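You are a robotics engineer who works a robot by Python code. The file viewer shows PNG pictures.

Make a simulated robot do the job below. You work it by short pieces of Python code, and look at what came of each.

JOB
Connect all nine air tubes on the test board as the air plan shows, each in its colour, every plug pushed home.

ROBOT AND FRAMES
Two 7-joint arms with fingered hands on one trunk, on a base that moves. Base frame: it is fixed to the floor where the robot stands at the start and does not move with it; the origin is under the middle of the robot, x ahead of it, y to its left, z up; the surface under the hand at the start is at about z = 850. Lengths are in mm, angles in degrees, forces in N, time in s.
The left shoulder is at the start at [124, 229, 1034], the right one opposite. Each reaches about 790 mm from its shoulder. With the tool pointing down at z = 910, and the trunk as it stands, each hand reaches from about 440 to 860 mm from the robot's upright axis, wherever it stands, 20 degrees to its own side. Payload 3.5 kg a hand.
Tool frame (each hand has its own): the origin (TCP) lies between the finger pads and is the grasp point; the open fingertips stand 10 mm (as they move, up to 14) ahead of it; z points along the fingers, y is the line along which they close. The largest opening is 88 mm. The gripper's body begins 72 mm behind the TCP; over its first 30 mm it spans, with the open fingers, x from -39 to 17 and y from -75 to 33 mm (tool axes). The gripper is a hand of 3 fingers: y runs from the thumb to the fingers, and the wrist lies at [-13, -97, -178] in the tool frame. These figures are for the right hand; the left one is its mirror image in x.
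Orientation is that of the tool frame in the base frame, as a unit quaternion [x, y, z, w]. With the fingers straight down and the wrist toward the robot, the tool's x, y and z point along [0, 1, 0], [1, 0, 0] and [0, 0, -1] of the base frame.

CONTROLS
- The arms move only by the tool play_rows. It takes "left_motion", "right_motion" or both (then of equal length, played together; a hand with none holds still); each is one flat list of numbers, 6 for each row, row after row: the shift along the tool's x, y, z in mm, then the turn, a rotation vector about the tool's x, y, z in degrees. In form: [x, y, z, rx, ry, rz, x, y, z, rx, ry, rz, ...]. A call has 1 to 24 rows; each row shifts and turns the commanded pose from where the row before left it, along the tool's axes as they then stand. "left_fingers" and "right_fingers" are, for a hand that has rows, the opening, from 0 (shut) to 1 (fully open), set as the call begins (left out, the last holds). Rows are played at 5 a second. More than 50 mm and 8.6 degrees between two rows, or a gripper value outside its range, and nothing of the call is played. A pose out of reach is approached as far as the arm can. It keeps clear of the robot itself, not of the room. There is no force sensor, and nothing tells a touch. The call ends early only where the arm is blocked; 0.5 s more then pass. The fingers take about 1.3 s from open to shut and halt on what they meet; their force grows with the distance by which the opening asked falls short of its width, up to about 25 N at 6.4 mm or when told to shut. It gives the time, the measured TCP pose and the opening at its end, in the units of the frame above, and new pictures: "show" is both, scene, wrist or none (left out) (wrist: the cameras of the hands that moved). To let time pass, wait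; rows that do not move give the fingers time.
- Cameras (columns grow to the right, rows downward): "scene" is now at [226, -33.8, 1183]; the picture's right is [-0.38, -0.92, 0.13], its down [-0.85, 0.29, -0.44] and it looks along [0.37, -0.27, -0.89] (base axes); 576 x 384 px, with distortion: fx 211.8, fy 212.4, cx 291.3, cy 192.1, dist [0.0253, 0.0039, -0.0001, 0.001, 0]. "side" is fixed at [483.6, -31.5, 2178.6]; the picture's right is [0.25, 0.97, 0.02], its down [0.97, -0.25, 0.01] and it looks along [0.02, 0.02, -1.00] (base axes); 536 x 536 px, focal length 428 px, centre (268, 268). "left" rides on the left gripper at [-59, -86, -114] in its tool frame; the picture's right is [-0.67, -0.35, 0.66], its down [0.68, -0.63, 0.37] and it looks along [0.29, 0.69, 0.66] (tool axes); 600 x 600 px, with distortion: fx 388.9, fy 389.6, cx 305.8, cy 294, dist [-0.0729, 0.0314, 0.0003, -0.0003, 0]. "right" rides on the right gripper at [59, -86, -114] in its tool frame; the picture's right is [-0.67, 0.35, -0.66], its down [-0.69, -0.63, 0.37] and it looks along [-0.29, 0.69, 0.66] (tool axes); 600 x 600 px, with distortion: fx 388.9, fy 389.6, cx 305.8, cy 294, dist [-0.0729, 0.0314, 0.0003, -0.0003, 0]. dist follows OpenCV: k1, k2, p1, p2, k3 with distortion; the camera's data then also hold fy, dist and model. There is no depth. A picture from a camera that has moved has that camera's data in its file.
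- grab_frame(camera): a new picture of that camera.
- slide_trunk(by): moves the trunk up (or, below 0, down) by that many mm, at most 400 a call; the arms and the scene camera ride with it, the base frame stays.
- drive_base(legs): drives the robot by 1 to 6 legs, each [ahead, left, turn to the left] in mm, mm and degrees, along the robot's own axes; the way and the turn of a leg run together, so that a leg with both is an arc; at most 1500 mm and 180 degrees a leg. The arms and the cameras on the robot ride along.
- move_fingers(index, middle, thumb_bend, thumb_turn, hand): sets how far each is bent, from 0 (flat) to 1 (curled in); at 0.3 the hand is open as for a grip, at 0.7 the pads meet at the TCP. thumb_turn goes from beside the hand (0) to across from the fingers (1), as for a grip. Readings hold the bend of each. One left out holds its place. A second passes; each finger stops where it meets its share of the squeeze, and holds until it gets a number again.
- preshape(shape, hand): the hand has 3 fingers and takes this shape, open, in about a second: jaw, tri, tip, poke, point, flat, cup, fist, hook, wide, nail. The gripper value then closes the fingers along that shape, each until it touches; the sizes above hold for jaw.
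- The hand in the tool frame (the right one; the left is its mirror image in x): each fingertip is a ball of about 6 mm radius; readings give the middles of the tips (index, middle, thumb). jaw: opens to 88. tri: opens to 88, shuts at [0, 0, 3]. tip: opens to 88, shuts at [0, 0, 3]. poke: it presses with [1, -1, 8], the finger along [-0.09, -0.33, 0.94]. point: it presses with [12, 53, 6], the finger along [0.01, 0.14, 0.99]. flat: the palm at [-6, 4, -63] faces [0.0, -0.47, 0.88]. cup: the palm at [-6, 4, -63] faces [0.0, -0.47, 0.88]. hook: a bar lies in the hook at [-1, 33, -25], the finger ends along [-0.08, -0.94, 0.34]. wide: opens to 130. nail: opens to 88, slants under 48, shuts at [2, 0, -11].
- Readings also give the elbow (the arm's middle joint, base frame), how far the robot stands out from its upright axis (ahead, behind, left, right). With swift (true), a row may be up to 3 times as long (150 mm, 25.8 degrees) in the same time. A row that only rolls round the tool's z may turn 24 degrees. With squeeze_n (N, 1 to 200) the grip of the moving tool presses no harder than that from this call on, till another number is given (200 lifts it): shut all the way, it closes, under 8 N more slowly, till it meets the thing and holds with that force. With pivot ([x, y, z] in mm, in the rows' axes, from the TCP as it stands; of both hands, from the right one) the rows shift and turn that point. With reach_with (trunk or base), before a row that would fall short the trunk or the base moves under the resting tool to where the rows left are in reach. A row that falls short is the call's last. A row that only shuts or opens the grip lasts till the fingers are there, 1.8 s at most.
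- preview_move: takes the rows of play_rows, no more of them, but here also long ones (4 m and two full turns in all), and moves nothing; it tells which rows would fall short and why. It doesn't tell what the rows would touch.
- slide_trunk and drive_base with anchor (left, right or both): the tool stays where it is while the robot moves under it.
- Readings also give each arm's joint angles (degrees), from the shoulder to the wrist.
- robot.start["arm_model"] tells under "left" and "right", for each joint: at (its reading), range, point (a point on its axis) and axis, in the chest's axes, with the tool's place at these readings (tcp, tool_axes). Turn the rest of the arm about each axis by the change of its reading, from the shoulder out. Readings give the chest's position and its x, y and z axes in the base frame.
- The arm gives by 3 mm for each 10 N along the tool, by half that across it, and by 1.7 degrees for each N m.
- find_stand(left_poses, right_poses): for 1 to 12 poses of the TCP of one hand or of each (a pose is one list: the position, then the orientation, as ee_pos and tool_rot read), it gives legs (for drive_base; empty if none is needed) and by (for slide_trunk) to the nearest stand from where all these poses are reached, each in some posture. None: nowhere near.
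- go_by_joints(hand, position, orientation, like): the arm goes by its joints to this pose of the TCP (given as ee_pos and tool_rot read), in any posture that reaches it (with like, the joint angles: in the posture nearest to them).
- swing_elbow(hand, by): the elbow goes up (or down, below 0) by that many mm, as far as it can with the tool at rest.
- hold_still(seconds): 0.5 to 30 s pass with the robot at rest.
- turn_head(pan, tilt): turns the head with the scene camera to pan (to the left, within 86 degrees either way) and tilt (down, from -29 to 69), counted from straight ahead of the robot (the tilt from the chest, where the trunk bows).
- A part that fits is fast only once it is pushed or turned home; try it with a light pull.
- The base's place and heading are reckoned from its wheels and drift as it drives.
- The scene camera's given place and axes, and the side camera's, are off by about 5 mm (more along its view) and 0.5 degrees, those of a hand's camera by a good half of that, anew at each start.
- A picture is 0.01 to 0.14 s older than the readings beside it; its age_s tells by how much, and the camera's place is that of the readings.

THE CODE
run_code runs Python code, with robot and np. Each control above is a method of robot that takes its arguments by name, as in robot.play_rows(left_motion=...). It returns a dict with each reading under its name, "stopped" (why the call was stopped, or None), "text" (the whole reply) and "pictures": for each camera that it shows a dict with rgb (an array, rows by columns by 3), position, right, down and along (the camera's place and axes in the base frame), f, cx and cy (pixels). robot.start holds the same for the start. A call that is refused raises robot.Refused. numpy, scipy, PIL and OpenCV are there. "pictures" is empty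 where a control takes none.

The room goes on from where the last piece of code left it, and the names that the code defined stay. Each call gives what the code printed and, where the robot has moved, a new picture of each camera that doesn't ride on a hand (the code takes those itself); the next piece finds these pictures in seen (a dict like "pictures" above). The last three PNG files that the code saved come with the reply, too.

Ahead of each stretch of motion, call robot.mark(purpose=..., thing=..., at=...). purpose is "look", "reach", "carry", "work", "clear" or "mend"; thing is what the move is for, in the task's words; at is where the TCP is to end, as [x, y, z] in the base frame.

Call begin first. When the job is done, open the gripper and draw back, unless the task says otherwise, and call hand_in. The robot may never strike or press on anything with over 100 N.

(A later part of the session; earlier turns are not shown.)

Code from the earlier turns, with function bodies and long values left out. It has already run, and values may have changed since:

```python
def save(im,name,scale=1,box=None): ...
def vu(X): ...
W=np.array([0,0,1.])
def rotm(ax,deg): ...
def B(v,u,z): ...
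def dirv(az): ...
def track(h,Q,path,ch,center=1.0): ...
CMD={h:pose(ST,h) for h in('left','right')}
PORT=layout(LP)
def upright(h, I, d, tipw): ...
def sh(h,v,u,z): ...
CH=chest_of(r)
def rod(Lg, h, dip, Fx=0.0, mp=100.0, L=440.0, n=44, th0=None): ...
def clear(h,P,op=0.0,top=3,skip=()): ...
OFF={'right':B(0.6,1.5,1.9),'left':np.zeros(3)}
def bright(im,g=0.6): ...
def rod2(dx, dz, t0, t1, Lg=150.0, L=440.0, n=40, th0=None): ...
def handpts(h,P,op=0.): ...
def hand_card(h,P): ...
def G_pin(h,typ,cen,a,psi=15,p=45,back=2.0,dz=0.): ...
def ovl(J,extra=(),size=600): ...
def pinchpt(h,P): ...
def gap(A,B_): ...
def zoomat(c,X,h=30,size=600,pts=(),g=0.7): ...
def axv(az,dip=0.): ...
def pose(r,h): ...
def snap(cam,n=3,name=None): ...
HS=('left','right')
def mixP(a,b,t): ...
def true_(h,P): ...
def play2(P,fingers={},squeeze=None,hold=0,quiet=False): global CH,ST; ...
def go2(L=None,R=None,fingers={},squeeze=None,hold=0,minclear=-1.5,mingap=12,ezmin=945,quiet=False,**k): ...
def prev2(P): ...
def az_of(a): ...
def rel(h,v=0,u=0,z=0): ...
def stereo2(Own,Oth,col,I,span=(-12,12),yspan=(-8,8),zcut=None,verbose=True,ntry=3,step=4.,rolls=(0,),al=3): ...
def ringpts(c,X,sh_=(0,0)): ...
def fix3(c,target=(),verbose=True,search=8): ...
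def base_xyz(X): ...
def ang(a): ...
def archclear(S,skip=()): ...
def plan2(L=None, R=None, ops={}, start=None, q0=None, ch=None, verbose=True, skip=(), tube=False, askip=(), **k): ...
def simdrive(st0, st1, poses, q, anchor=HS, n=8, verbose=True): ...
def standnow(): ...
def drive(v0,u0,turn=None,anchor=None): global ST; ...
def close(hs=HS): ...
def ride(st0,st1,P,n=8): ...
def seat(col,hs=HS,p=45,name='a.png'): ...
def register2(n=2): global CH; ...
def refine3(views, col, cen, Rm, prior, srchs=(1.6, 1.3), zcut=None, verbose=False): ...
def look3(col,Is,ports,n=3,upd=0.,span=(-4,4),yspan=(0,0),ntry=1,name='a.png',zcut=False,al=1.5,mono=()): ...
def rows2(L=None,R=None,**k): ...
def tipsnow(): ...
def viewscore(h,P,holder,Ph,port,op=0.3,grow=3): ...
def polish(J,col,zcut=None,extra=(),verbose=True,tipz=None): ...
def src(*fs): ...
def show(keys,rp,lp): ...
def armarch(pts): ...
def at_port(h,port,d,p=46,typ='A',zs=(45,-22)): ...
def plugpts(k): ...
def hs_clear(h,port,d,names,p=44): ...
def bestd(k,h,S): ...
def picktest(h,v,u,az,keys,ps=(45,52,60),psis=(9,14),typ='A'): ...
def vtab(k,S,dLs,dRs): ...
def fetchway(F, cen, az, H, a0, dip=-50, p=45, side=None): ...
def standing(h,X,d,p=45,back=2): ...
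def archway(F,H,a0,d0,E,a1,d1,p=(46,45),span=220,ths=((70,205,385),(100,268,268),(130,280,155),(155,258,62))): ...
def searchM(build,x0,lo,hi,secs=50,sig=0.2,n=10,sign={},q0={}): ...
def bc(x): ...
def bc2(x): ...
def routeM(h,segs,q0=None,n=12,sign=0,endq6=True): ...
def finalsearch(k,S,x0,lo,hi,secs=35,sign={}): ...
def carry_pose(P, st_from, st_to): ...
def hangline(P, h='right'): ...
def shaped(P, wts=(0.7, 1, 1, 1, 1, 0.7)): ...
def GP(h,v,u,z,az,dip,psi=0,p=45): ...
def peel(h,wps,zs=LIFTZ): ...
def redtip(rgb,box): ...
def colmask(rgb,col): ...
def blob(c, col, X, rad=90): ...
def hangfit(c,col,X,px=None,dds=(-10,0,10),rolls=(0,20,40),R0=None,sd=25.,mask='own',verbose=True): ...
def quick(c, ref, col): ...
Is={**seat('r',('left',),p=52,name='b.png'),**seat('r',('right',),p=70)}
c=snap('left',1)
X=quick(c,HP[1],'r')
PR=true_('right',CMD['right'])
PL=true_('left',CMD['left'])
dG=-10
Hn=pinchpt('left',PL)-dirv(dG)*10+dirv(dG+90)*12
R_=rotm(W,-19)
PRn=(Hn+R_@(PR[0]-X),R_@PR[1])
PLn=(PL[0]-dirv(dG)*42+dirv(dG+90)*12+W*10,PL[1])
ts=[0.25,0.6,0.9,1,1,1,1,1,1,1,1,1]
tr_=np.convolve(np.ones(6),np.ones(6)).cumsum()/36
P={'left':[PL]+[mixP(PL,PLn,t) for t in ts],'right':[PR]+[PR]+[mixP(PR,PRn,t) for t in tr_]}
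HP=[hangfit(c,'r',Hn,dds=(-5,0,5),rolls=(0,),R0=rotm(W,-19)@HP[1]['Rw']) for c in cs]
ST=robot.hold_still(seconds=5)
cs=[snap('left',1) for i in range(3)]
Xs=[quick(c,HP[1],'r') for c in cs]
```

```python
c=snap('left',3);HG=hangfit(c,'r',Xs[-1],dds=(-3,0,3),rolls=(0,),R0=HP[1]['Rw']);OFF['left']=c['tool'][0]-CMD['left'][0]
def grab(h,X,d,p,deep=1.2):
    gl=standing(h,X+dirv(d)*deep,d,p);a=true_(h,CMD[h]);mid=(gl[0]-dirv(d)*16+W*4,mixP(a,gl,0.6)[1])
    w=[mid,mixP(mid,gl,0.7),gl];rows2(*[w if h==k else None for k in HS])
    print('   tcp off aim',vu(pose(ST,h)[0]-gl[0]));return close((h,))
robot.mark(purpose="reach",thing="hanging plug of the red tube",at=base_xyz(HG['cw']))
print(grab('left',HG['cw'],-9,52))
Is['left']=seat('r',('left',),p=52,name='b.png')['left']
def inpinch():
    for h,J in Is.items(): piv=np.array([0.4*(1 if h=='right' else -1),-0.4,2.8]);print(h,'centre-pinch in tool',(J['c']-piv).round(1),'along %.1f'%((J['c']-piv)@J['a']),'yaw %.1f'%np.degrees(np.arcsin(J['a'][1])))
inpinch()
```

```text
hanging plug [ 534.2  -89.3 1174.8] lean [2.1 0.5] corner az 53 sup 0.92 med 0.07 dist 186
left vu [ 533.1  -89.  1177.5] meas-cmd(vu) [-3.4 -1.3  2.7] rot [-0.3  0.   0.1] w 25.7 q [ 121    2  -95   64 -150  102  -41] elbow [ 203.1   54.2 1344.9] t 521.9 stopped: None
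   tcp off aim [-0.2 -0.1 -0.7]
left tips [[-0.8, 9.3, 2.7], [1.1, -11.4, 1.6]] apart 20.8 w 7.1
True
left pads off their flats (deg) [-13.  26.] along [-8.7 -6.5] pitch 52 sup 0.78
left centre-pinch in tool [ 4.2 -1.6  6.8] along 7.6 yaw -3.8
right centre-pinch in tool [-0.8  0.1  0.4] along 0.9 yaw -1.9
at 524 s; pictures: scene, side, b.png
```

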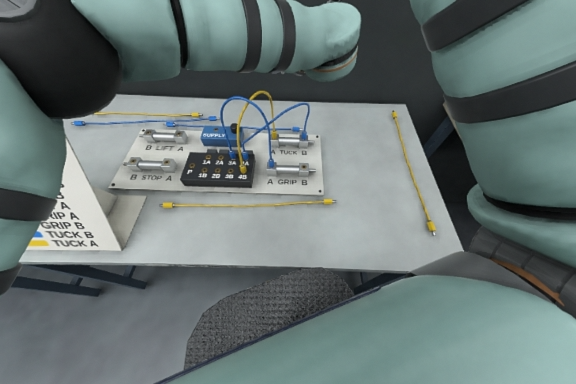

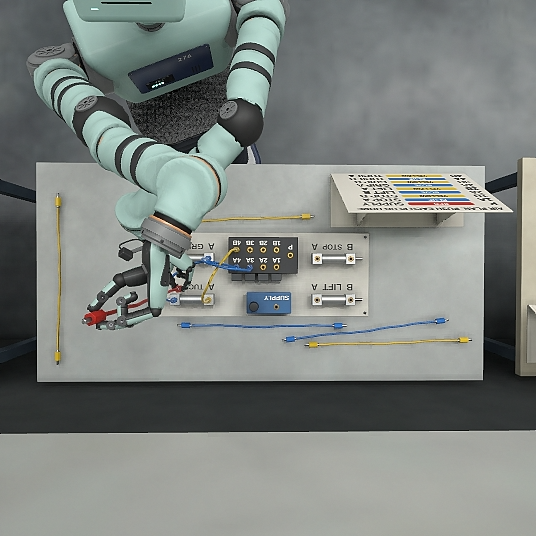

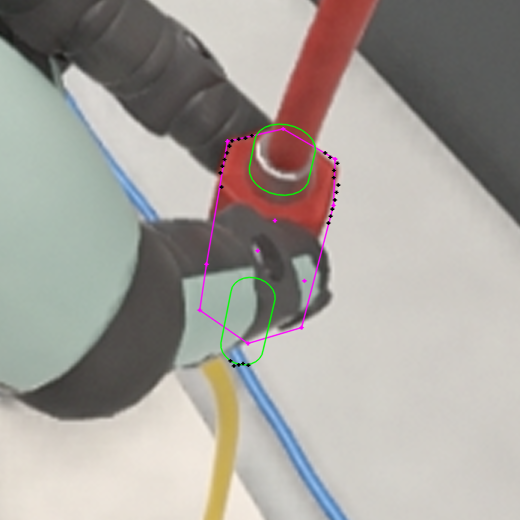

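```python
cr=snap('right',1);JR=stereo2(cr,None,'r',Is['right'],(-2,8),(0,0),rolls=(0,),verbose=False);a=JR['Rw'][:,2];dip=np.degrees(np.arcsin(-a[2]));print('upper',vu(JR['cw']),'dip %.0f p %.0f'%(dip,JR['p']))
def hangz(J):
    a=J['Rw'][:,2];dip=np.degrees(np.arcsin(-a[2]));r_=rod(150,800,dip,th0=np.linspace(np.radians(dip),-1.5,44));th=r_['th'][-1]
    return J['cw']-dirv(az_of(a))*(r_['x'][-1]+18*np.cos(th))+W*(r_['z'][-1]+18*np.sin(th)-800)
print('predicted',vu(hangz(JR)))
o=np.array(HG['pic']['position']);pin=pinchpt('left',Is['left']['pic']['tool'])
for z in(1174.8,1172,1170,1168):
    X=o+(HG['cw']-o)*(o[2]-z)/(o[2]-HG['cw'][2]);d=X-pin;print(z,vu(X),'plug-pinch',np.round([d@dirv(-9),d@dirv(81),d[2]],1))
d=Is['left']['cw']-pin;print('in-hand fit',np.round([d@dirv(-9),d@dirv(81),d[2]],1))
K=polish(dict(HG,pic2=None),'r') if False else None
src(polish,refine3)
```

```text
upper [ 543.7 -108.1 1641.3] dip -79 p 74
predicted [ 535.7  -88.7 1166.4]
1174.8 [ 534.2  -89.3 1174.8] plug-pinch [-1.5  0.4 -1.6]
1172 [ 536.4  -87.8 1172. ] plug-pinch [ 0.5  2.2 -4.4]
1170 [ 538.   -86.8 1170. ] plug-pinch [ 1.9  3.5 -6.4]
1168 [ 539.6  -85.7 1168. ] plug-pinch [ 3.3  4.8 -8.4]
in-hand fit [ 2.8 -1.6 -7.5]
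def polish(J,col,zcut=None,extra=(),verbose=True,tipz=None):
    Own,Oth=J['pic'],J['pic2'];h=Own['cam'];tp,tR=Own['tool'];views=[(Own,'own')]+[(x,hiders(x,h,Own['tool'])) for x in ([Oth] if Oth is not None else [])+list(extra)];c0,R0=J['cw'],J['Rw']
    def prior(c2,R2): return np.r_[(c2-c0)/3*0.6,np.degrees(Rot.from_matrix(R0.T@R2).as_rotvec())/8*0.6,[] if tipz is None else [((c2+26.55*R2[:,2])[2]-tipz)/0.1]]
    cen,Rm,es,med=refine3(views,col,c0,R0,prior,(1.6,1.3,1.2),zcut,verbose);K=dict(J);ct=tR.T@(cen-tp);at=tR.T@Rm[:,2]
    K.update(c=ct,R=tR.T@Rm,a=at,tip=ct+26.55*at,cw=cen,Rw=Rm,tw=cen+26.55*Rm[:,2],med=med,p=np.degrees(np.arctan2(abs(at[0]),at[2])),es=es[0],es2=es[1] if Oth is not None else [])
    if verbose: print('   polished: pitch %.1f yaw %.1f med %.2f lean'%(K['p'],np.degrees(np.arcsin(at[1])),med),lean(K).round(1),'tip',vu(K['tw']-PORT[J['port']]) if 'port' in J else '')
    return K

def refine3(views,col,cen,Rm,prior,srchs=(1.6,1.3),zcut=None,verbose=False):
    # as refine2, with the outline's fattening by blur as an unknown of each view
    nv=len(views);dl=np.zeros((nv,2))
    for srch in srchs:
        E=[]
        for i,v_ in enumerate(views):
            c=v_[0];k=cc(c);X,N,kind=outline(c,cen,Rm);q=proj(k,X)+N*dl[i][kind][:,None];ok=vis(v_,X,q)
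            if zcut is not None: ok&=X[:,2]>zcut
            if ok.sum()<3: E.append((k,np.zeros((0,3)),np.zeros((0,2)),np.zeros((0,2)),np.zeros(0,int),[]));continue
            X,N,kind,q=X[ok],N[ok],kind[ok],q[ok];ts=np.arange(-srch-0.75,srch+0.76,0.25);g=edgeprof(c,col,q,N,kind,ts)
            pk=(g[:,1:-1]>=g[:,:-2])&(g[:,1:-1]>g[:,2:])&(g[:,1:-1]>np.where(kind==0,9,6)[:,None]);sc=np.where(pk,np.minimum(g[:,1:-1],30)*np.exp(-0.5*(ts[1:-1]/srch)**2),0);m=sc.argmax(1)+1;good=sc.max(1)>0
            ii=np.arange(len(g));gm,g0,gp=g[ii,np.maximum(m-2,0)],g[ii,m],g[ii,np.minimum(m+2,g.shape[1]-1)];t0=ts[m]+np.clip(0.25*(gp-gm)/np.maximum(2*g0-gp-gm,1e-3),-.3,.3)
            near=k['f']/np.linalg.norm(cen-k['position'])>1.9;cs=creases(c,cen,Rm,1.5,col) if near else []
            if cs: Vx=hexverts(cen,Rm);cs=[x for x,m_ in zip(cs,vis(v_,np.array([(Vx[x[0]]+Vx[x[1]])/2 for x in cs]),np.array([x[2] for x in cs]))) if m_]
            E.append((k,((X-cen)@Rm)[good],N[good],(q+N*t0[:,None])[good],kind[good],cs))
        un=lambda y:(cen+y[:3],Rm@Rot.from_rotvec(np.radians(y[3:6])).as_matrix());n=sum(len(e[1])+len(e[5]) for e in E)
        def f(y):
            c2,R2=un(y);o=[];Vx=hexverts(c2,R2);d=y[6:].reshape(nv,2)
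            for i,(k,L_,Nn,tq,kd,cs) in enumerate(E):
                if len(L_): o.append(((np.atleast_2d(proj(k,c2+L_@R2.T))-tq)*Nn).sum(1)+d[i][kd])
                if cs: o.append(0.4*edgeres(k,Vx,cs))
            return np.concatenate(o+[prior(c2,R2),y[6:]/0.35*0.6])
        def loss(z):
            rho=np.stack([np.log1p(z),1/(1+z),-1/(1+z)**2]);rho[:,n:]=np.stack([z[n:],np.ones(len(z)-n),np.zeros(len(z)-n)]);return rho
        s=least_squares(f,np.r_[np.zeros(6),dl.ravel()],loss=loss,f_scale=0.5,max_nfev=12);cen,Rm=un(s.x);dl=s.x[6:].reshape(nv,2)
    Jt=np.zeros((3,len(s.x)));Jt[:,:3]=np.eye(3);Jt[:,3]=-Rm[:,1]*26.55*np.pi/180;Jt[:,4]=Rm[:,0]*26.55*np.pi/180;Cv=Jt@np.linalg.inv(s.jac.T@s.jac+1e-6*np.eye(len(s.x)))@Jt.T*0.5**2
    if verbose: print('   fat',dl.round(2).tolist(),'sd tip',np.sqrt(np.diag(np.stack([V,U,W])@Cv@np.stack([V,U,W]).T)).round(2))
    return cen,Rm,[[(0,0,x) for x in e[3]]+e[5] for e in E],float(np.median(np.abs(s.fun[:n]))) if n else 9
at 524 s; pictures: none, as the robot has not moved
```

```python
robot.mark(purpose="mend",thing="regrip the red plug at its middle",at=base_xyz(sh('left',3.5,2.5,-6)[0]))
rows2([rel('left')],None,fingers={'left':0.27},quiet=True)
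dd=vu(dirv(-9)*3.0+dirv(81)*3.5)
rows2([rel('left',dd[0]*.6,dd[1]*.6,-3.6),rel('left',dd[0],dd[1],-6)],None,quiet=True)
print(close(('left',)))
Is['left']=seat('r',('left',),p=52,name='b.png')['left'];Is['right']=JR;inpinch()
```

```text
left tips [[-0.8, 9.1, 3.0], [0.1, -11.9, 3.4]] apart 21.0 w 8.8
True
left pads off their flats (deg) [4. 2.] along [-1.1  0. ] pitch 55 sup 0.88
left centre-pinch in tool [ 0.6 -0.4  0.6] along 0.8 yaw -0.5
right centre-pinch in tool [-1.2  0.3  0.2] along 1.2 yaw -0.4
at 528 s; pictures: scene, side, b.png
```

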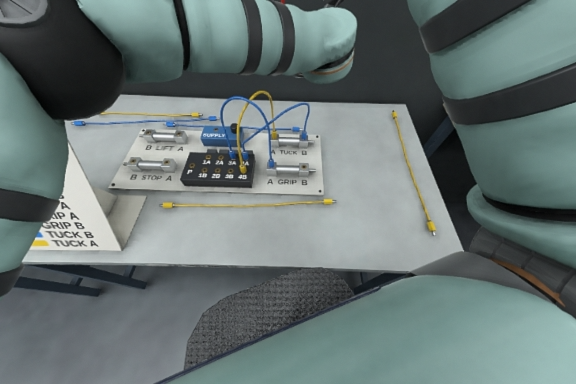

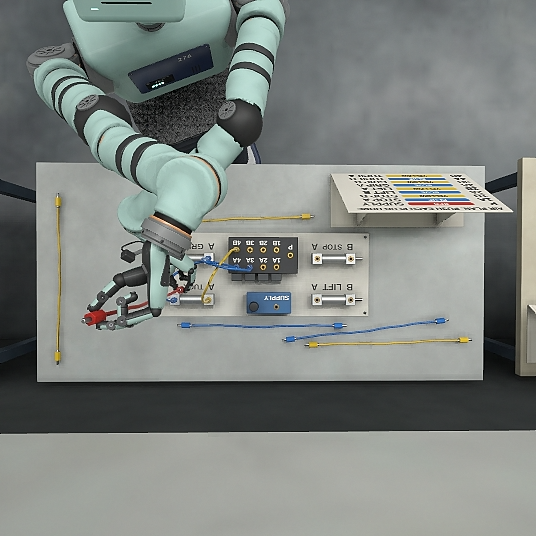

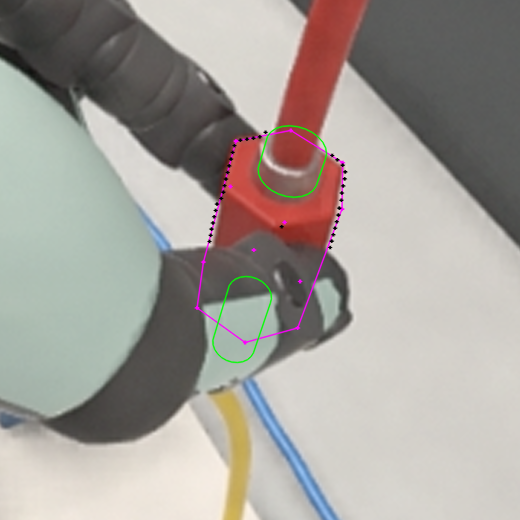

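```python
OFF['right']=B(-2.7,0,7.5);stA=standnow()
Hl=pinchpt('left',true_('left',CMD['left']))-W*2;aR=az_of(JR['Rw'][:,2]);print(vu(Hl),aR)
def archway2(F,H,a0,d0,E,a1,d1,pF,pG,span=180,ths=((40,140,441),(70,225,372),(100,270,268),(130,275,155),(155,240,62))):
    Gh='left' if F=='right' else 'right';w={F:[],Gh:[]}
    for th,x,z in list(ths)+[(180,span,0)]:
        f=(th-10)/170;a=a0+ang(a1-a0)*f;X=H+(E-H)*min(1,f*1.1)
        w[Gh].append(standing(Gh,X,d0+ang(d1-d0)*min(1,f*1.3),pG));w[F].append(G_pin(F,'A',X+dirv(a)*x+W*z,axv(a,min(th-90,89.99)),0,pF[0]+(pF[1]-pF[0])*f,2,0))
    return w
for sp,dd_ in((150,64),(180,64),(220,64),(180,75)): r_=rod2(sp,0,90,-dd_);print(sp,dd_,round(r_['M0']),round(r_['M1']))
def bd(x):
    ah,lat,a1,d1,uB,tB,dL,dR=x;t=stA[2];E=B(stA[0],stA[1],1185)+dirv(t)*ah+dirv(t+90)*lat
    w=archway2('right',Hl,aR,-9,E,t+a1,t+d1,(74,48),55);SB=(-48,uB,tB,stA[3])
    f={'left':[standing('left',PORT['SUP']+B(-40,30,200),dL,52)]+at_port('left','SUP',dL,50),'right':[standing('right',PORT['P']+B(-20,-20,200),dR+20,55)]+at_port('right','P',dR,58)}
    return {h:[(stA,[true_(h,CMD[h])]+w[h]),(SB,f[h])] for h in HS},40
q0={h:ST[h+'_joint angles'] for h in HS}
b4_=searchM(bd,[503,60,-93,-78,325,-28,-110,42],[420,0,-125,-110,250,-45,-135,15],[560,200,-70,-50,430,-15,-95,65],secs=100,sig=0.15,q0=q0)
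```

```text
[ 539.1  -86.7 1168.8] -67.60471175449676
150 64 -36 -25
180 64 -27 -20
220 64 -16 -12
180 75 -21 -12
163 tries; score -8 [459, 8, -83, -80, 306, -35, -110, 41] pen 40 (mg,ez,card,self,err,q2,q6,arch)
   left [4, 137, 44, 69, 30, 3, 55, 141, 18] [121, 2, -97, 64, -148, 99, -40] -> [73, 56, -108, 68, -104, -15, -85]
   right [9, 28, 72, 26, -10, 0, 1, 130, 56] [137, 17, -72, 17, 50, -102, -8] -> [35, -2, -52, 78, -2, -48, 125]
at 528 s; pictures: none, as the robot has not moved
```

```python
t=stA[2];E=B(stA[0],stA[1],1185)+dirv(t)*490+dirv(t+90)*70;print(vu(E))
w=archway2('right',Hl,aR,-9,E,t-95,t-80,(74,48),55,span=190)
P,info,q=plan2(w['left'],w['right'],dp=40,dr=7.8);ok=prev2(P)
print([round(np.linalg.norm(pinchpt('left',a)-pinchpt('right',b))) for a,b in zip(P['left'],P['right'])])
for h in HS: T=track(h,q0[h],P[h][1:],CH);print(T['hist'][::3,0].round().astype(int))
Pe={h:P[h][-1] for h in HS}
SB=(-48,330,-28,stA[3]);P2,q2,c2=simdrive(stA,SB,Pe,q,anchor=());ride(stA,SB,Pe)
```

```text
[ 384.4  111.8 1185. ]
   left {'err': 0.9, 'mg': 4, 'ez': 1320, 'card': 146, 'self': 100, 'clear': ('index/plugTUCKA', 239.7, 1), 'q': [94, 75, -82, 125, -143, 40, -59], 'arch': (56, '3A-GRIPA', 7), 'archend': 145}
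   right {'err': 11.4, 'mg': 10, 'ez': 1270, 'card': 400, 'self': 47, 'clear': ('index/plugGRIPA', 251.3, 20), 'q': [71, 79, -53, 125, 84, -50, 109], 'arch': (91, '3A-GRIPA', 20), 'archend': 91}
   {'gap': (83, 0), 'rows': 20}
right hand would fall short: row 1, 2, 3 (row 1: the arm is stretched; short by 11.0 mm and 4.0 degrees; the last pose is in reach with the trunk moved by -100.0 mm; with reach_with the robot looks for a place from which the rows are in reach)
[469, 465, 460, 458, 453, 446, 437, 428, 414, 398, 382, 365, 345, 326, 306, 284, 261, 240, 218, 199, 190]
[[ 121    2  -97   64 -148   99  -40]
 [ 126   14 -106   84 -144   85  -24]
 [ 129   26 -111  101 -149   72  -16]
 [ 126   40 -111  112 -157   63  -16]
 [ 113   55 -100  119 -160   55  -31]
 [ 104   67  -92  122 -153   43  -45]
 [  97   74  -86  124 -145   39  -55]]
[[ 137   17  -72   17   50 -102   -8]
 [ 137   24  -66   19   58 -113    3]
 [ 135   30  -54   19   70 -125   18]
 [ 122   50  -51   55  115 -154   67]
 [ 115   70  -62   81  129 -128   80]
 [  98   81  -57  104  122  -96   88]
 [  80   82  -54  120  101  -63   99]]
   drive (mg,card,arch,clear,err) {'left': [20, 115, 128, 258, 0], 'right': [20, 319, 85, 251, 0]} leg 176
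   tube to arches [112, 110, 112, 116, 125, 140, 161, 172] ends [ 417.  162. 1187.] [ 314.    3. 1187.]
at 528 s; pictures: scene, side
```

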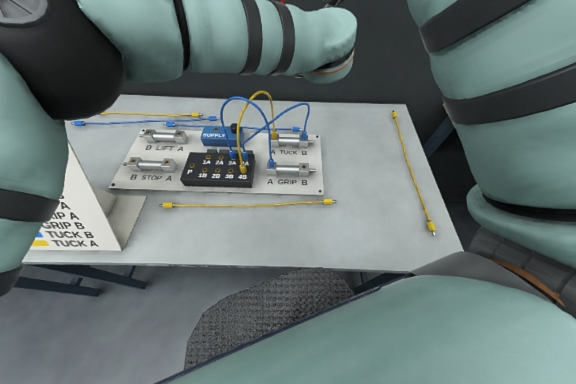

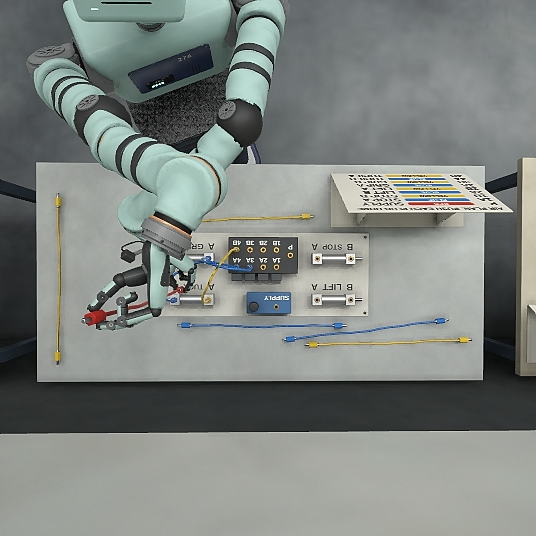

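```python
def archway3(F,H,a0,d0,pF,pG,x,span=190):
    Gh='left' if F=='right' else 'right';sv,su,sz,aa,am,a1,dm,d1,ev,eu,ez=x;w={F:[],Gh:[]};S1=H+B(sv,su,sz);E=B(ev,eu,ez);fs=[0,0.12,0.45,1]
    for th,x_,z in((22,62,465),(45,155,432),(72,228,366),(100,270,268),(130,275,155),(155,240,62),(180,span,0)):
        f=(th-10)/170;a=np.interp(f,[0,0.1,0.45,1],[a0,aa,am,a1]);X=H+(S1-H)*min(1,f/0.12)+(E-S1)*max(0,(f-0.12)/0.88)
        w[Gh].append(standing(Gh,X,np.interp(f,[0,0.45,1],[d0,dm,d1]),pG));w[F].append(G_pin(F,'A',X+dirv(a)*x_+W*z,axv(a,min(th-90,89.99)),0,pF[0]+(pF[1]-pF[0])*f,2,0))
    return w
def be(x):
    w=archway3('right',Hl,aR,-9,(74,48),55,x);pen=min([40]+[archclear((np.array([pinchpt(h,p_)-W*28]),np.array([5.])))[0]/1.2+5 for h in HS for p_ in w[h]]+[archclear(handpts(h,p_))[0]/1.5+5 for h in HS for p_ in w[h]])
    return {h:[(stA,[mixP(true_(h,CMD[h]),w[h][0],0.5)]+w[h])] for h in HS},pen
b4_=searchM(be,[-50,10,0,-55,-55,-72,-45,-65,400,110,1185],[-120,-60,-10,-70,-90,-100,-70,-100,360,20,1170],[0,80,20,-35,-20,-50,-15,-40,480,170,1210],secs=100,sig=0.15,q0=q0)
w=archway3('right',Hl,aR,-9,(74,48),55,b4_[2])
P,info,q=plan2(w['left'],w['right'],dp=40,dr=7.8);ok=prev2(P)
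print([round(np.linalg.norm(pinchpt('left',a)-pinchpt('right',b))) for a,b in zip(P['left'],P['right'])])
Pe={h:P[h][-1] for h in HS}
SB=(-48,330,-28,stA[3]);P2,q2,c2=simdrive(stA,SB,Pe,q,anchor=());ride(stA,SB,Pe)
```

```text
237 tries; score 16 [-72, -20, 20, -58, -54, -56, -70, -99, 477, 20, 1191] pen 40 (mg,ez,card,self,err,q2,q6,arch)
   left [11, 220, 150, 68, 30, 11, 56, 145, 19] [121, 2, -97, 64, -148, 99, -40] -> [124, 35, -133, 74, -123, -45, -24]
   right [19, 118, 432, 45, 30, 44, 23, 168, 103] [137, 17, -72, 17, 50, -102, -8] -> [58, 49, -9, 72, 120, -95, 52]
   left {'err': 0.0, 'mg': 11, 'ez': 1364, 'card': 174, 'self': 94, 'clear': ('index/plugGRIPA', 246.1, 1), 'q': [123, 37, -130, 75, -128, -43, -23], 'arch': (71, '3A-GRIPA', 18), 'archend': 72}
   right {'err': 0.0, 'mg': 23, 'ez': 1164, 'card': 513, 'self': 55, 'clear': ('thumb/plugTUCKB', 257.5, 20), 'q': [58, 51, -11, 73, 121, -93, 52], 'arch': (118, '4A-TUCKB', 20), 'archend': 118}
   {'gap': (83, 0), 'rows': 20}
every row is in reach
[469, 467, 463, 458, 454, 448, 438, 429, 416, 400, 384, 367, 347, 328, 309, 286, 262, 240, 219, 199, 190]
   drive (mg,card,arch,clear,err) {'left': [18, 179, 71, 255, 0], 'right': [43, 465, 111, 257, 0]} leg 176
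   tube to arches [93, 93, 93, 93, 94, 97, 107, 124] ends [ 408.   32. 1193.] [ 357. -151. 1193.]
at 528 s; pictures: scene, side
```

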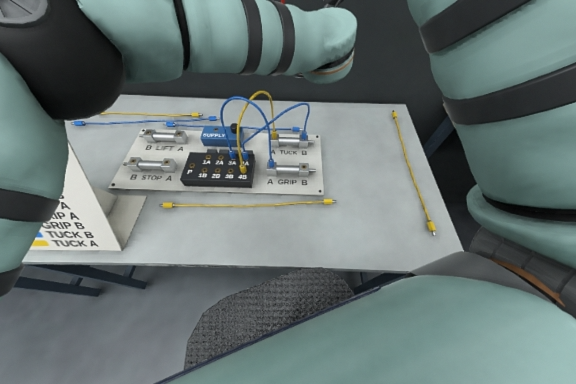

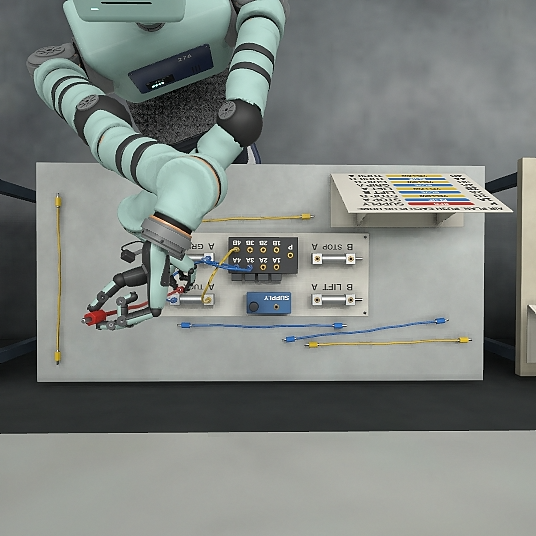

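```python
cands=[[-72,-20,20,-58,-56,-68,-55,-75,450,70,1191],[-72,-20,20,-58,-54,-64,-60,-80,465,50,1191],[-72,-20,20,-58,-54,-60,-65,-88,470,40,1191]]
for x in cands:
    w=archway3('right',Hl,aR,-9,(74,48),55,x)
    P,info,q=plan2(w['left'],w['right'],dp=40,dr=7.8);ok=prev2(P)
    if ok and min(info[h]['mg'] for h in HS)>=8: break
robot.mark(purpose="carry",thing="red tube to P and SUPPLY",at=base_xyz(w['left'][-1][0]))
play2(P,fingers={'left':0,'right':0},squeeze=20)
Is={**seat('r',('left',),p=52,name='b.png'),**seat('r',('right',),p=68)};inpinch();tipsnow()
```

```text
left {'err': 0.0, 'mg': 9, 'ez': 1348, 'card': 165, 'self': 87, 'clear': ('index/plugGRIPA', 246.1, 1), 'q': [108, 60, -101, 102, -89, 13, -99], 'arch': (73, '3A-GRIPA', 13), 'archend': 93}
   right {'err': 0.0, 'mg': 23, 'ez': 1179, 'card': 460, 'self': 55, 'clear': ('index/plugTUCKA', 264.5, 20), 'q': [53, 63, -23, 102, 106, -70, 75], 'arch': (105, '4A-TUCKB', 20), 'archend': 105}
   {'gap': (83, 0), 'rows': 20}
every row is in reach
left vu [ 450.5   71.  1195.3] meas-cmd(vu) [-2.2 -2.5  4.5] rot [-0.1  0.2 -0.2] w 8.7 q [ 123   57 -120  102 -127   -2  -45] elbow [  82.9  302.8 1411.3] t 533.5 stopped: None
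right vu [ 525.1 -109.2 1193.1] meas-cmd(vu) [ 0.3 -1.3  6.1] rot [ 0.6 -0.2 -0.8] w 12.7 q [ 49  56 -13 101 104 -80  76] elbow [ 338.3 -475.1 1146.2] t 533.5 stopped: None
left pads off their flats (deg) [-8.  7.] along [-1.5 -0.3] pitch 45 sup 0.87
right pads off their flats (deg) [2. 3.] along [-1.3 -1.2] pitch 69 sup 0.87
left centre-pinch in tool [-0.5 -0.6  1.4] along 0.7 yaw -4.1
right centre-pinch in tool [-0.4  0.4  0.3] along 0.5 yaw -3.0
533.5 {'left': ([[-0.8, 9.1, 3.0], [-0.4, -12.0, 2.2]], 8.7), 'right': ([[0.9, 12.5, 3.6], [1.4, -9.9, 2.0]], 12.7)}
at 534 s; pictures: scene, side, b.png, a.png
```

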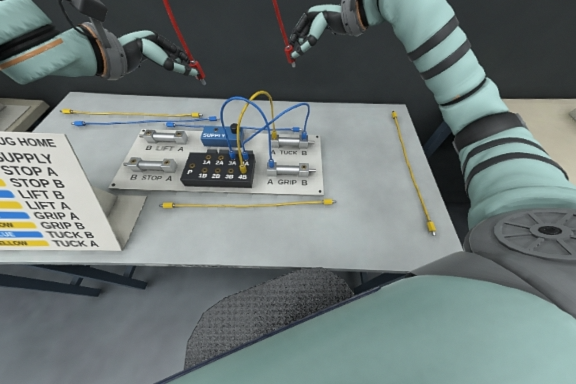

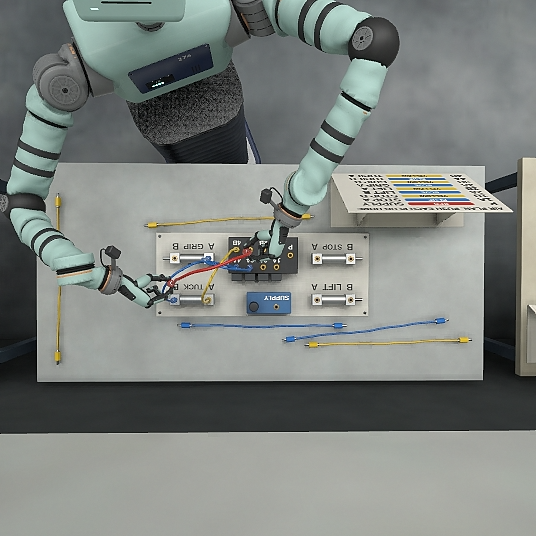

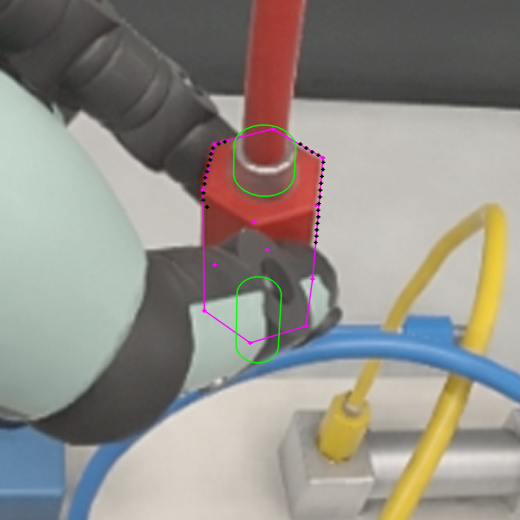

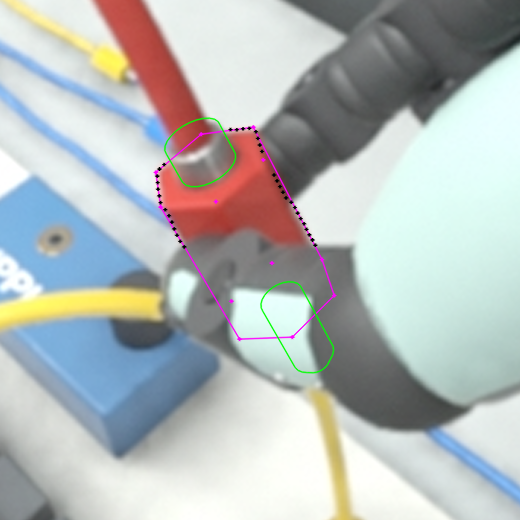

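```python
PT={'left':'SUP','right':'P'};stA=standnow();q0={h:ST[h+'_joint angles'] for h in HS};Pe={h:true_(h,CMD[h]) for h in HS}
def bf(x):
    uB,tB,dL,dR,dm=x;SB=(-48,uB,tB,stA[3])
    f={'left':[standing('left',PORT['SUP']+B(-40,40,220),dL,42)]+at_port('left','SUP',dL,42),'right':[standing('right',PORT['P']+B(-30,-50,220),dR+dm,55)]+at_port('right','P',dR,62)}
    return {h:[(stA,[Pe[h],Pe[h]]),(SB,f[h])] for h in HS},40
b5_=searchM(bf,[335,-28,-112,45,20],[220,-48,-140,10,-10],[450,-10,-95,75,40],secs=60,sig=0.15,q0=q0)
w,_=bf(b5_[2]);SB=w['left'][1][0]
P2,q2,c2=simdrive(stA,SB,Pe,q0,anchor=());ride(stA,SB,Pe)
P3,info,q3=plan2(w['left'][1][1][:2],w['right'][1][1][:2],start=P2,q0=q2,ch=c2,tube=True)
print(clear('right',w['right'][1][1][-1],0.05))
```

```text
147 tries; score 26 [382, -31, -102, 61, -8] pen 40 (mg,ez,card,self,err,q2,q6,arch)
   left [25, 123, 20, 121, 30, 64, 128, 139, 20] [123, 57, -120, 102, -127, -2, -45] -> [74, 38, -95, 56, -133, 12, -75]
   right [35, 42, 115, 80, 30, 31, 70, 96, 31] [49, 56, -13, 101, 104, -80, 76] -> [41, 17, -49, 75, 50, -23, 73]
   drive (mg,card,arch,clear,err) {'left': [25, 143, 90, 255, 0], 'right': [43, 374, 104, 260, 0]} leg 171
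   tube to arches [111, 111, 112, 113, 115, 120, 131, 148] ends [ 414.  110. 1193.] [ 317.  -53. 1193.]
   left {'err': 0.0, 'mg': 25, 'ez': 1220, 'card': 62, 'self': 175, 'clear': ('index/knob', 66.3, 11), 'q': [82, 45, -97, 66, -128, 18, -77], 'arch': (106, '3A-GRIPA', 3), 'archend': 123}
   right {'err': 0.0, 'mg': 35, 'ez': 1016, 'card': 132, 'self': 120, 'clear': ('index/manifold', 68.3, 11), 'q': [42, 18, -42, 86, 50, -37, 82], 'arch': (58, '3A-GRIPA', 11), 'archend': 58}
   {'gap': (109, 11), 'rows': 11, 'tube': [(190, 148), (184, 141), (173, 131), (164, 126), (158, 127), (154, 118), (151, 113), (150, 111), (150, 109), (152, 110), (158, 116), (161, 120)]}
[('index/manifold', 1.3), ('thumb/manifold', 1.5), ('middle/manifold', 3.7)]
at 534 s; pictures: none, as the robot has not moved
```

```python
robot.mark(purpose="carry",thing="red tube to P and SUPPLY",at=base_xyz(w['left'][1][1][1][0]))
drive(*SB[:3]);register2()
Is={**seat('r',('left',),p=42,name='b.png'),**seat('r',('right',),p=66)};inpinch();print(standnow())
```

```text
leg [-48. 530. -53.] now (array([-46.9, 380.6]), np.float64(-32.555876612682916)) None | time_s: 536.7
drift [5.4 6.3] turn 0.35 6
left pads off their flats (deg) [-7.  9.] along [-0.3 -0.6] pitch 44 sup 0.86
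right pads off their flats (deg) [1. 1.] along [-1.5 -1.8] pitch 66 sup 0.86
left centre-pinch in tool [-0.3 -0.2  1. ] along 0.5 yaw 1.9
right centre-pinch in tool [-0.8  0.5  0.5] along 0.9 yaw -2.0
(np.float64(-43.1), np.float64(383.6), np.float64(-32.20979873770595), 201.0)
at 538 s; pictures: scene, side, b.png, a.png
```

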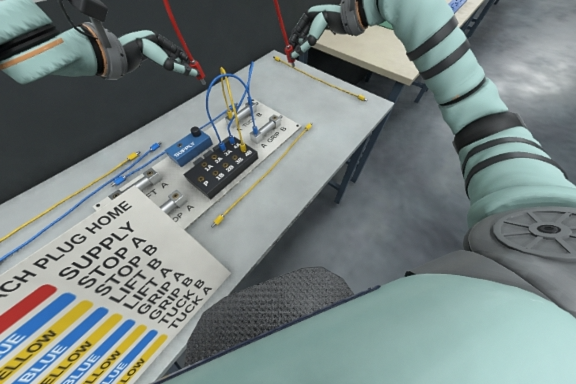

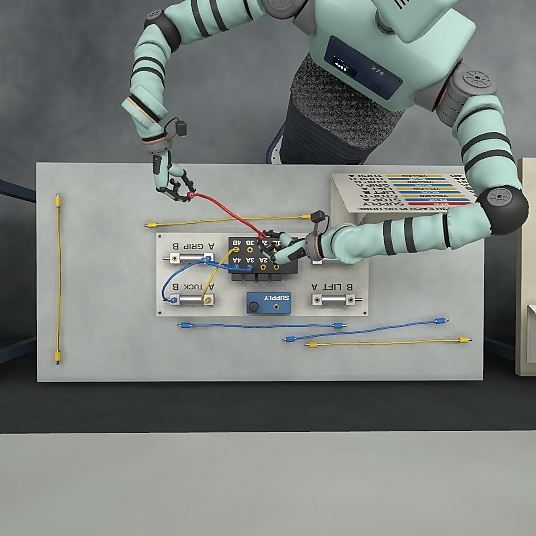

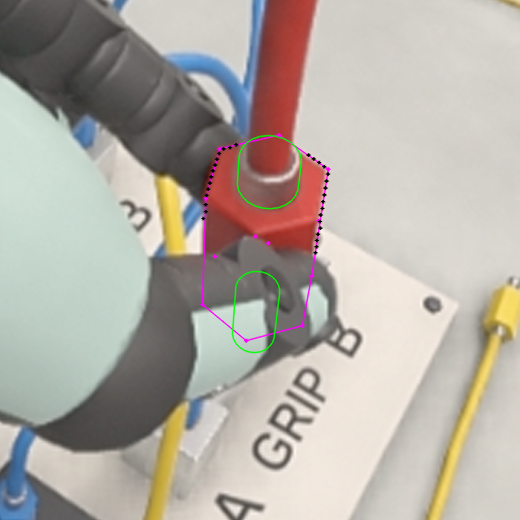

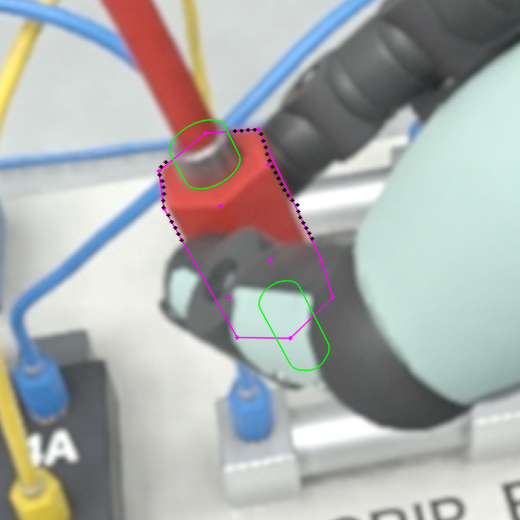

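```python
dL=-106
PLf=upright('left',Is['left'],dL,PORT['SUP']+W*2)
for dR in(35,45,55,65):
    for pn in(46,56,66):
        PR_=standing('right',PORT['P']+W*55,dR,pn);print(dR,pn,np.round(viewscore('right',PR_,'left',PLf,'SUP',0.05),2),round(gap(handpts('left',PLf),handpts('right',PR_))),'card',round(hand_card('right',PR_)))
dR=52
wf={'left':[standing('left',PORT['SUP']+B(-60,30,230),dL,46),upright('left',Is['left'],dL,PORT['SUP']+W*65),upright('left',Is['left'],dL,PORT['SUP']+W*10)],'right':[standing('right',PORT['P']+B(-50,-70,230),dR+10,48),standing('right',PORT['P']+B(-5,-5,100),dR,48),standing('right',PORT['P']+W*55,dR,48)]}
P3,info,q3=plan2(wf['left'],wf['right'],tube=True,dp=38,dr=7);prev2(P3)
```

```text
35 46 [  0.89 314.59 -19.73  34.45] 100 card 53
35 56 [  0.96 319.78 -16.13  31.71] 106 card 64
35 66 [  0.96 323.67 -13.16  28.55] 108 card 76
45 46 [  0.89 315.74 -15.93  34.3 ] 97 card 69
45 56 [  0.96 319.41 -12.06  31.75] 103 card 86
45 66 [  0.96 321.95  -8.84  28.72] 107 card 101
55 46 [  0.89 315.35 -12.12  34.35] 92 card 88
55 56 [  0.96 317.34  -8.    31.98] 99 card 107
55 66 [  0.91 318.39  -4.53  29.07] 104 card 125
65 46 [  0.96 313.42  -8.32  34.59] 87 card 108
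65 56 [  0.85 313.62  -3.97  32.41] 95 card 129
65 66 [ 2.8000e-01  3.1304e+02 -2.5000e-01  2.9620e+01] 101 card 149
   left {'err': 0.0, 'mg': 25, 'ez': 1195, 'card': 43, 'self': 177, 'clear': ('index/supply', 30.6, 12), 'q': [78, 44, -97, 63, -122, 11, -82], 'arch': (104, '3A-GRIPA', 3), 'archend': 124}
   right {'err': 0.0, 'mg': 36, 'ez': 1012, 'card': 86, 'self': 105, 'clear': ('index/manifold', 50.7, 12), 'q': [43, 13, -44, 90, 33, -59, 101], 'arch': (69, '3A-GRIPA', 12), 'archend': 69}
   {'gap': (99, 12), 'rows': 12, 'tube': [(189, 145), (184, 139), (174, 129), (166, 125), (160, 126), (157, 124), (154, 118), (153, 113), (154, 109), (158, 111), (163, 116), (163, 119), (162, 120)]}
every row is in reach
at 538 s; pictures: scene, side
```

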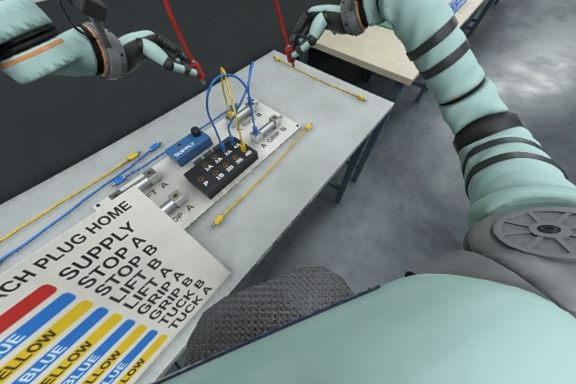

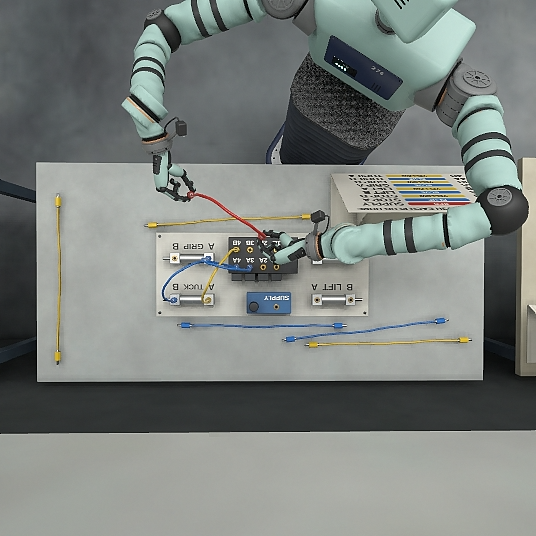

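```python
dR=50
wf['right']=[standing('right',PORT['P']+B(-50,-70,230),dR+10,48),standing('right',PORT['P']+B(0,-15,100),dR,50),standing('right',PORT['P']+B(8,-15,50),dR,50)]
go2(wf['left'],wf['right'],dp=38,dr=7,squeeze=15,fingers={'left':0,'right':0},hold=1)
Js=look3('r',{'left':Is['left']},PT,3,upd=0.8,span=(-8,8),yspan=(-4,4),ntry=3);tipsnow()
```

```text
left vu [610.7 151.7 940.4] meas-cmd(vu) [-3.8 -2.2  4.9] rot [-0.1 -0.  -0.1] w 10.0 q [  83   44 -107   65 -141    7  -53] elbow [ 429.8  499.7 1218.4] t 541.6 stopped: None
right vu [457.9 171.6 951.3] meas-cmd(vu) [-5.6 -3.1  8.9] rot [-0.2  0.1 -0.2] w 10.7 q [ 42  14 -44  89  31 -56 103] elbow [  18.3   23.  1011.8] t 541.6 stopped: None
left tip-SUP [-4.5 -2.9 14.6] (coarse [-1.9 -3.3 13.4] ) lean [-5.1 -1.5] p 41.5 yaw -2.7 along -3.2 sup [0.6  0.73] med 0.38 true-cmd [-3.4 -2.   3.9] nfix 0 5
541.6 {'left': ([[-5.8, 9.3, 2.8], [-4.2, -11.5, 2.0]], 10.0), 'right': ([[-0.1, 11.4, 3.6], [-0.2, -10.9, 1.9]], 10.7)}
at 545 s; pictures: scene, side, a.png
```

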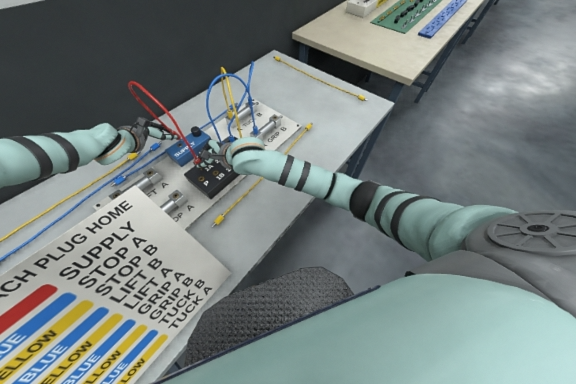

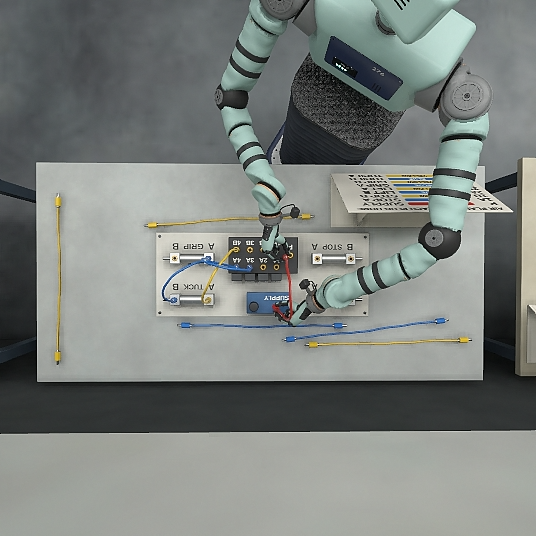

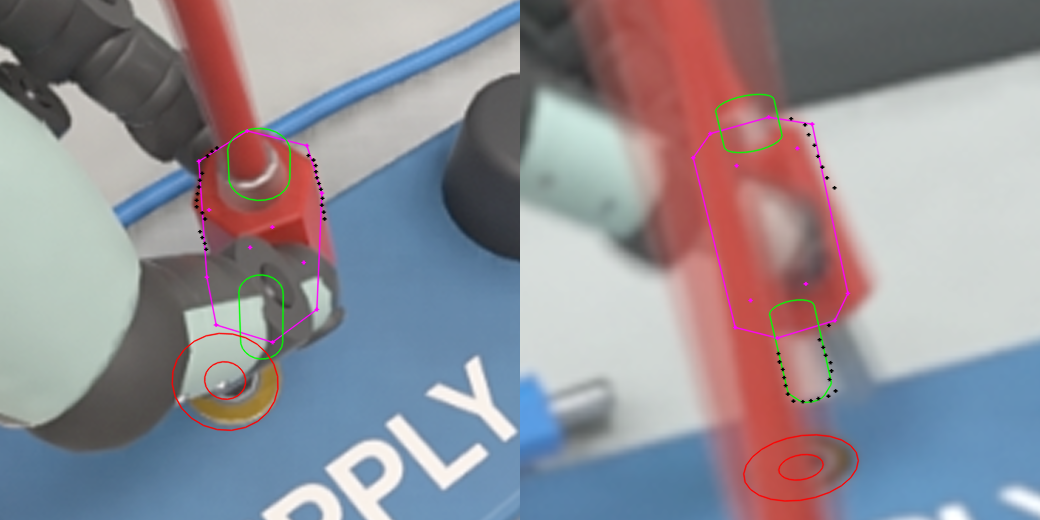

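```python
cl=snap('left',1);cr=snap('right',1)
save(np.hstack([bright(cl['rgb']),bright(cr['rgb'])]),'b.png')
save(np.hstack([zoomat(cl,PORT['SUP']+W*35,40,600),zoomat(cr,PORT['SUP']+W*35,35,600)]),'a.png')
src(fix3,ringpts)
```

```text
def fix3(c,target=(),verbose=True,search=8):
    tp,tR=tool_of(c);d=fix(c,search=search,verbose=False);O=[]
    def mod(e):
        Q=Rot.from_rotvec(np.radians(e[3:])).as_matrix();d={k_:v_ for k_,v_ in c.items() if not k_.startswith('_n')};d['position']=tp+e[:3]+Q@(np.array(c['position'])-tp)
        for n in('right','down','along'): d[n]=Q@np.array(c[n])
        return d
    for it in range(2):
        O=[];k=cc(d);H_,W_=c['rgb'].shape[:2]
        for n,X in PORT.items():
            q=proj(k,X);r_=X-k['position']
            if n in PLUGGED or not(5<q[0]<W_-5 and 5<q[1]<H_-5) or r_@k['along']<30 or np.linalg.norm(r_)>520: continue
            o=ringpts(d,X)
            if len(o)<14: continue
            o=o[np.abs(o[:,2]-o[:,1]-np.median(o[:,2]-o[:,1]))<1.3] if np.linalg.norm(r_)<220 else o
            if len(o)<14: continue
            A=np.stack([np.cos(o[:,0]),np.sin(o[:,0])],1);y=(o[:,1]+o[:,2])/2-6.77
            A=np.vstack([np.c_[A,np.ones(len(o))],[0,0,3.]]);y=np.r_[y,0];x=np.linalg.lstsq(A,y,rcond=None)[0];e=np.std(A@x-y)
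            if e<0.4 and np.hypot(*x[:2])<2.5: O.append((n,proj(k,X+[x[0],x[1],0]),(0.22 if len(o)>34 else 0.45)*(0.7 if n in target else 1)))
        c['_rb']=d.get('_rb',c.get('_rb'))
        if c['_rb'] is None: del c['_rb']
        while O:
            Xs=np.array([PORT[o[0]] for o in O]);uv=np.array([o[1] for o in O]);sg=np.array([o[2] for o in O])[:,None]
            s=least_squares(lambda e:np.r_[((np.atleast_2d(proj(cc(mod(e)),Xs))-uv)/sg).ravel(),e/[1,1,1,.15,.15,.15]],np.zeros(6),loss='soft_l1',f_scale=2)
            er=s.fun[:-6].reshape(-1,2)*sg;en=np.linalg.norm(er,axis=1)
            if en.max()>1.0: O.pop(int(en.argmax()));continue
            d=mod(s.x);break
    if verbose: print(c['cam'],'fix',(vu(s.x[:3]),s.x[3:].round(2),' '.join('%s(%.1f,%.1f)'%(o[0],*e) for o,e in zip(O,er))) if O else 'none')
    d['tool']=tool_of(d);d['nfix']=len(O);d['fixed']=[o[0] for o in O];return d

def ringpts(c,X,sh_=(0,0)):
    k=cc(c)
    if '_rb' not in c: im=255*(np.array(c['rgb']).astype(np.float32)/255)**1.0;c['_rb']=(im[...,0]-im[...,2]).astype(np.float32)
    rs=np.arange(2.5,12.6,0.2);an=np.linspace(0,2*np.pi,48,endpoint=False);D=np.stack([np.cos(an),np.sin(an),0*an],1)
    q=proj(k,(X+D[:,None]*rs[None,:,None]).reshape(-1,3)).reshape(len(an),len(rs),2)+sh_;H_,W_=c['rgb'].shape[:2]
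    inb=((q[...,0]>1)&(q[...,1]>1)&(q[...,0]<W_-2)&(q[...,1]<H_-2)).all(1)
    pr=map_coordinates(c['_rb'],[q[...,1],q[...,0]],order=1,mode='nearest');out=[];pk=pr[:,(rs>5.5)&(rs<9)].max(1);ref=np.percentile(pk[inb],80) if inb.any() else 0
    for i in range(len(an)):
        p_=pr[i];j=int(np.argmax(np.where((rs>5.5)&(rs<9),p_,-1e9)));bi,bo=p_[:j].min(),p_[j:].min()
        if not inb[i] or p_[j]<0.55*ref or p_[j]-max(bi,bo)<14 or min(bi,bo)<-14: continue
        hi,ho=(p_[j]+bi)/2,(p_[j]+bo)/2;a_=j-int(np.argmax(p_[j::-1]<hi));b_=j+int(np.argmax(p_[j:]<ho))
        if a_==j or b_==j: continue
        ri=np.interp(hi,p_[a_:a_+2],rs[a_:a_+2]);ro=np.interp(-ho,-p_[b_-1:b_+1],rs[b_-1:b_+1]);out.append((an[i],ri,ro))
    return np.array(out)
at 550 s; pictures: b.png, a.png
```

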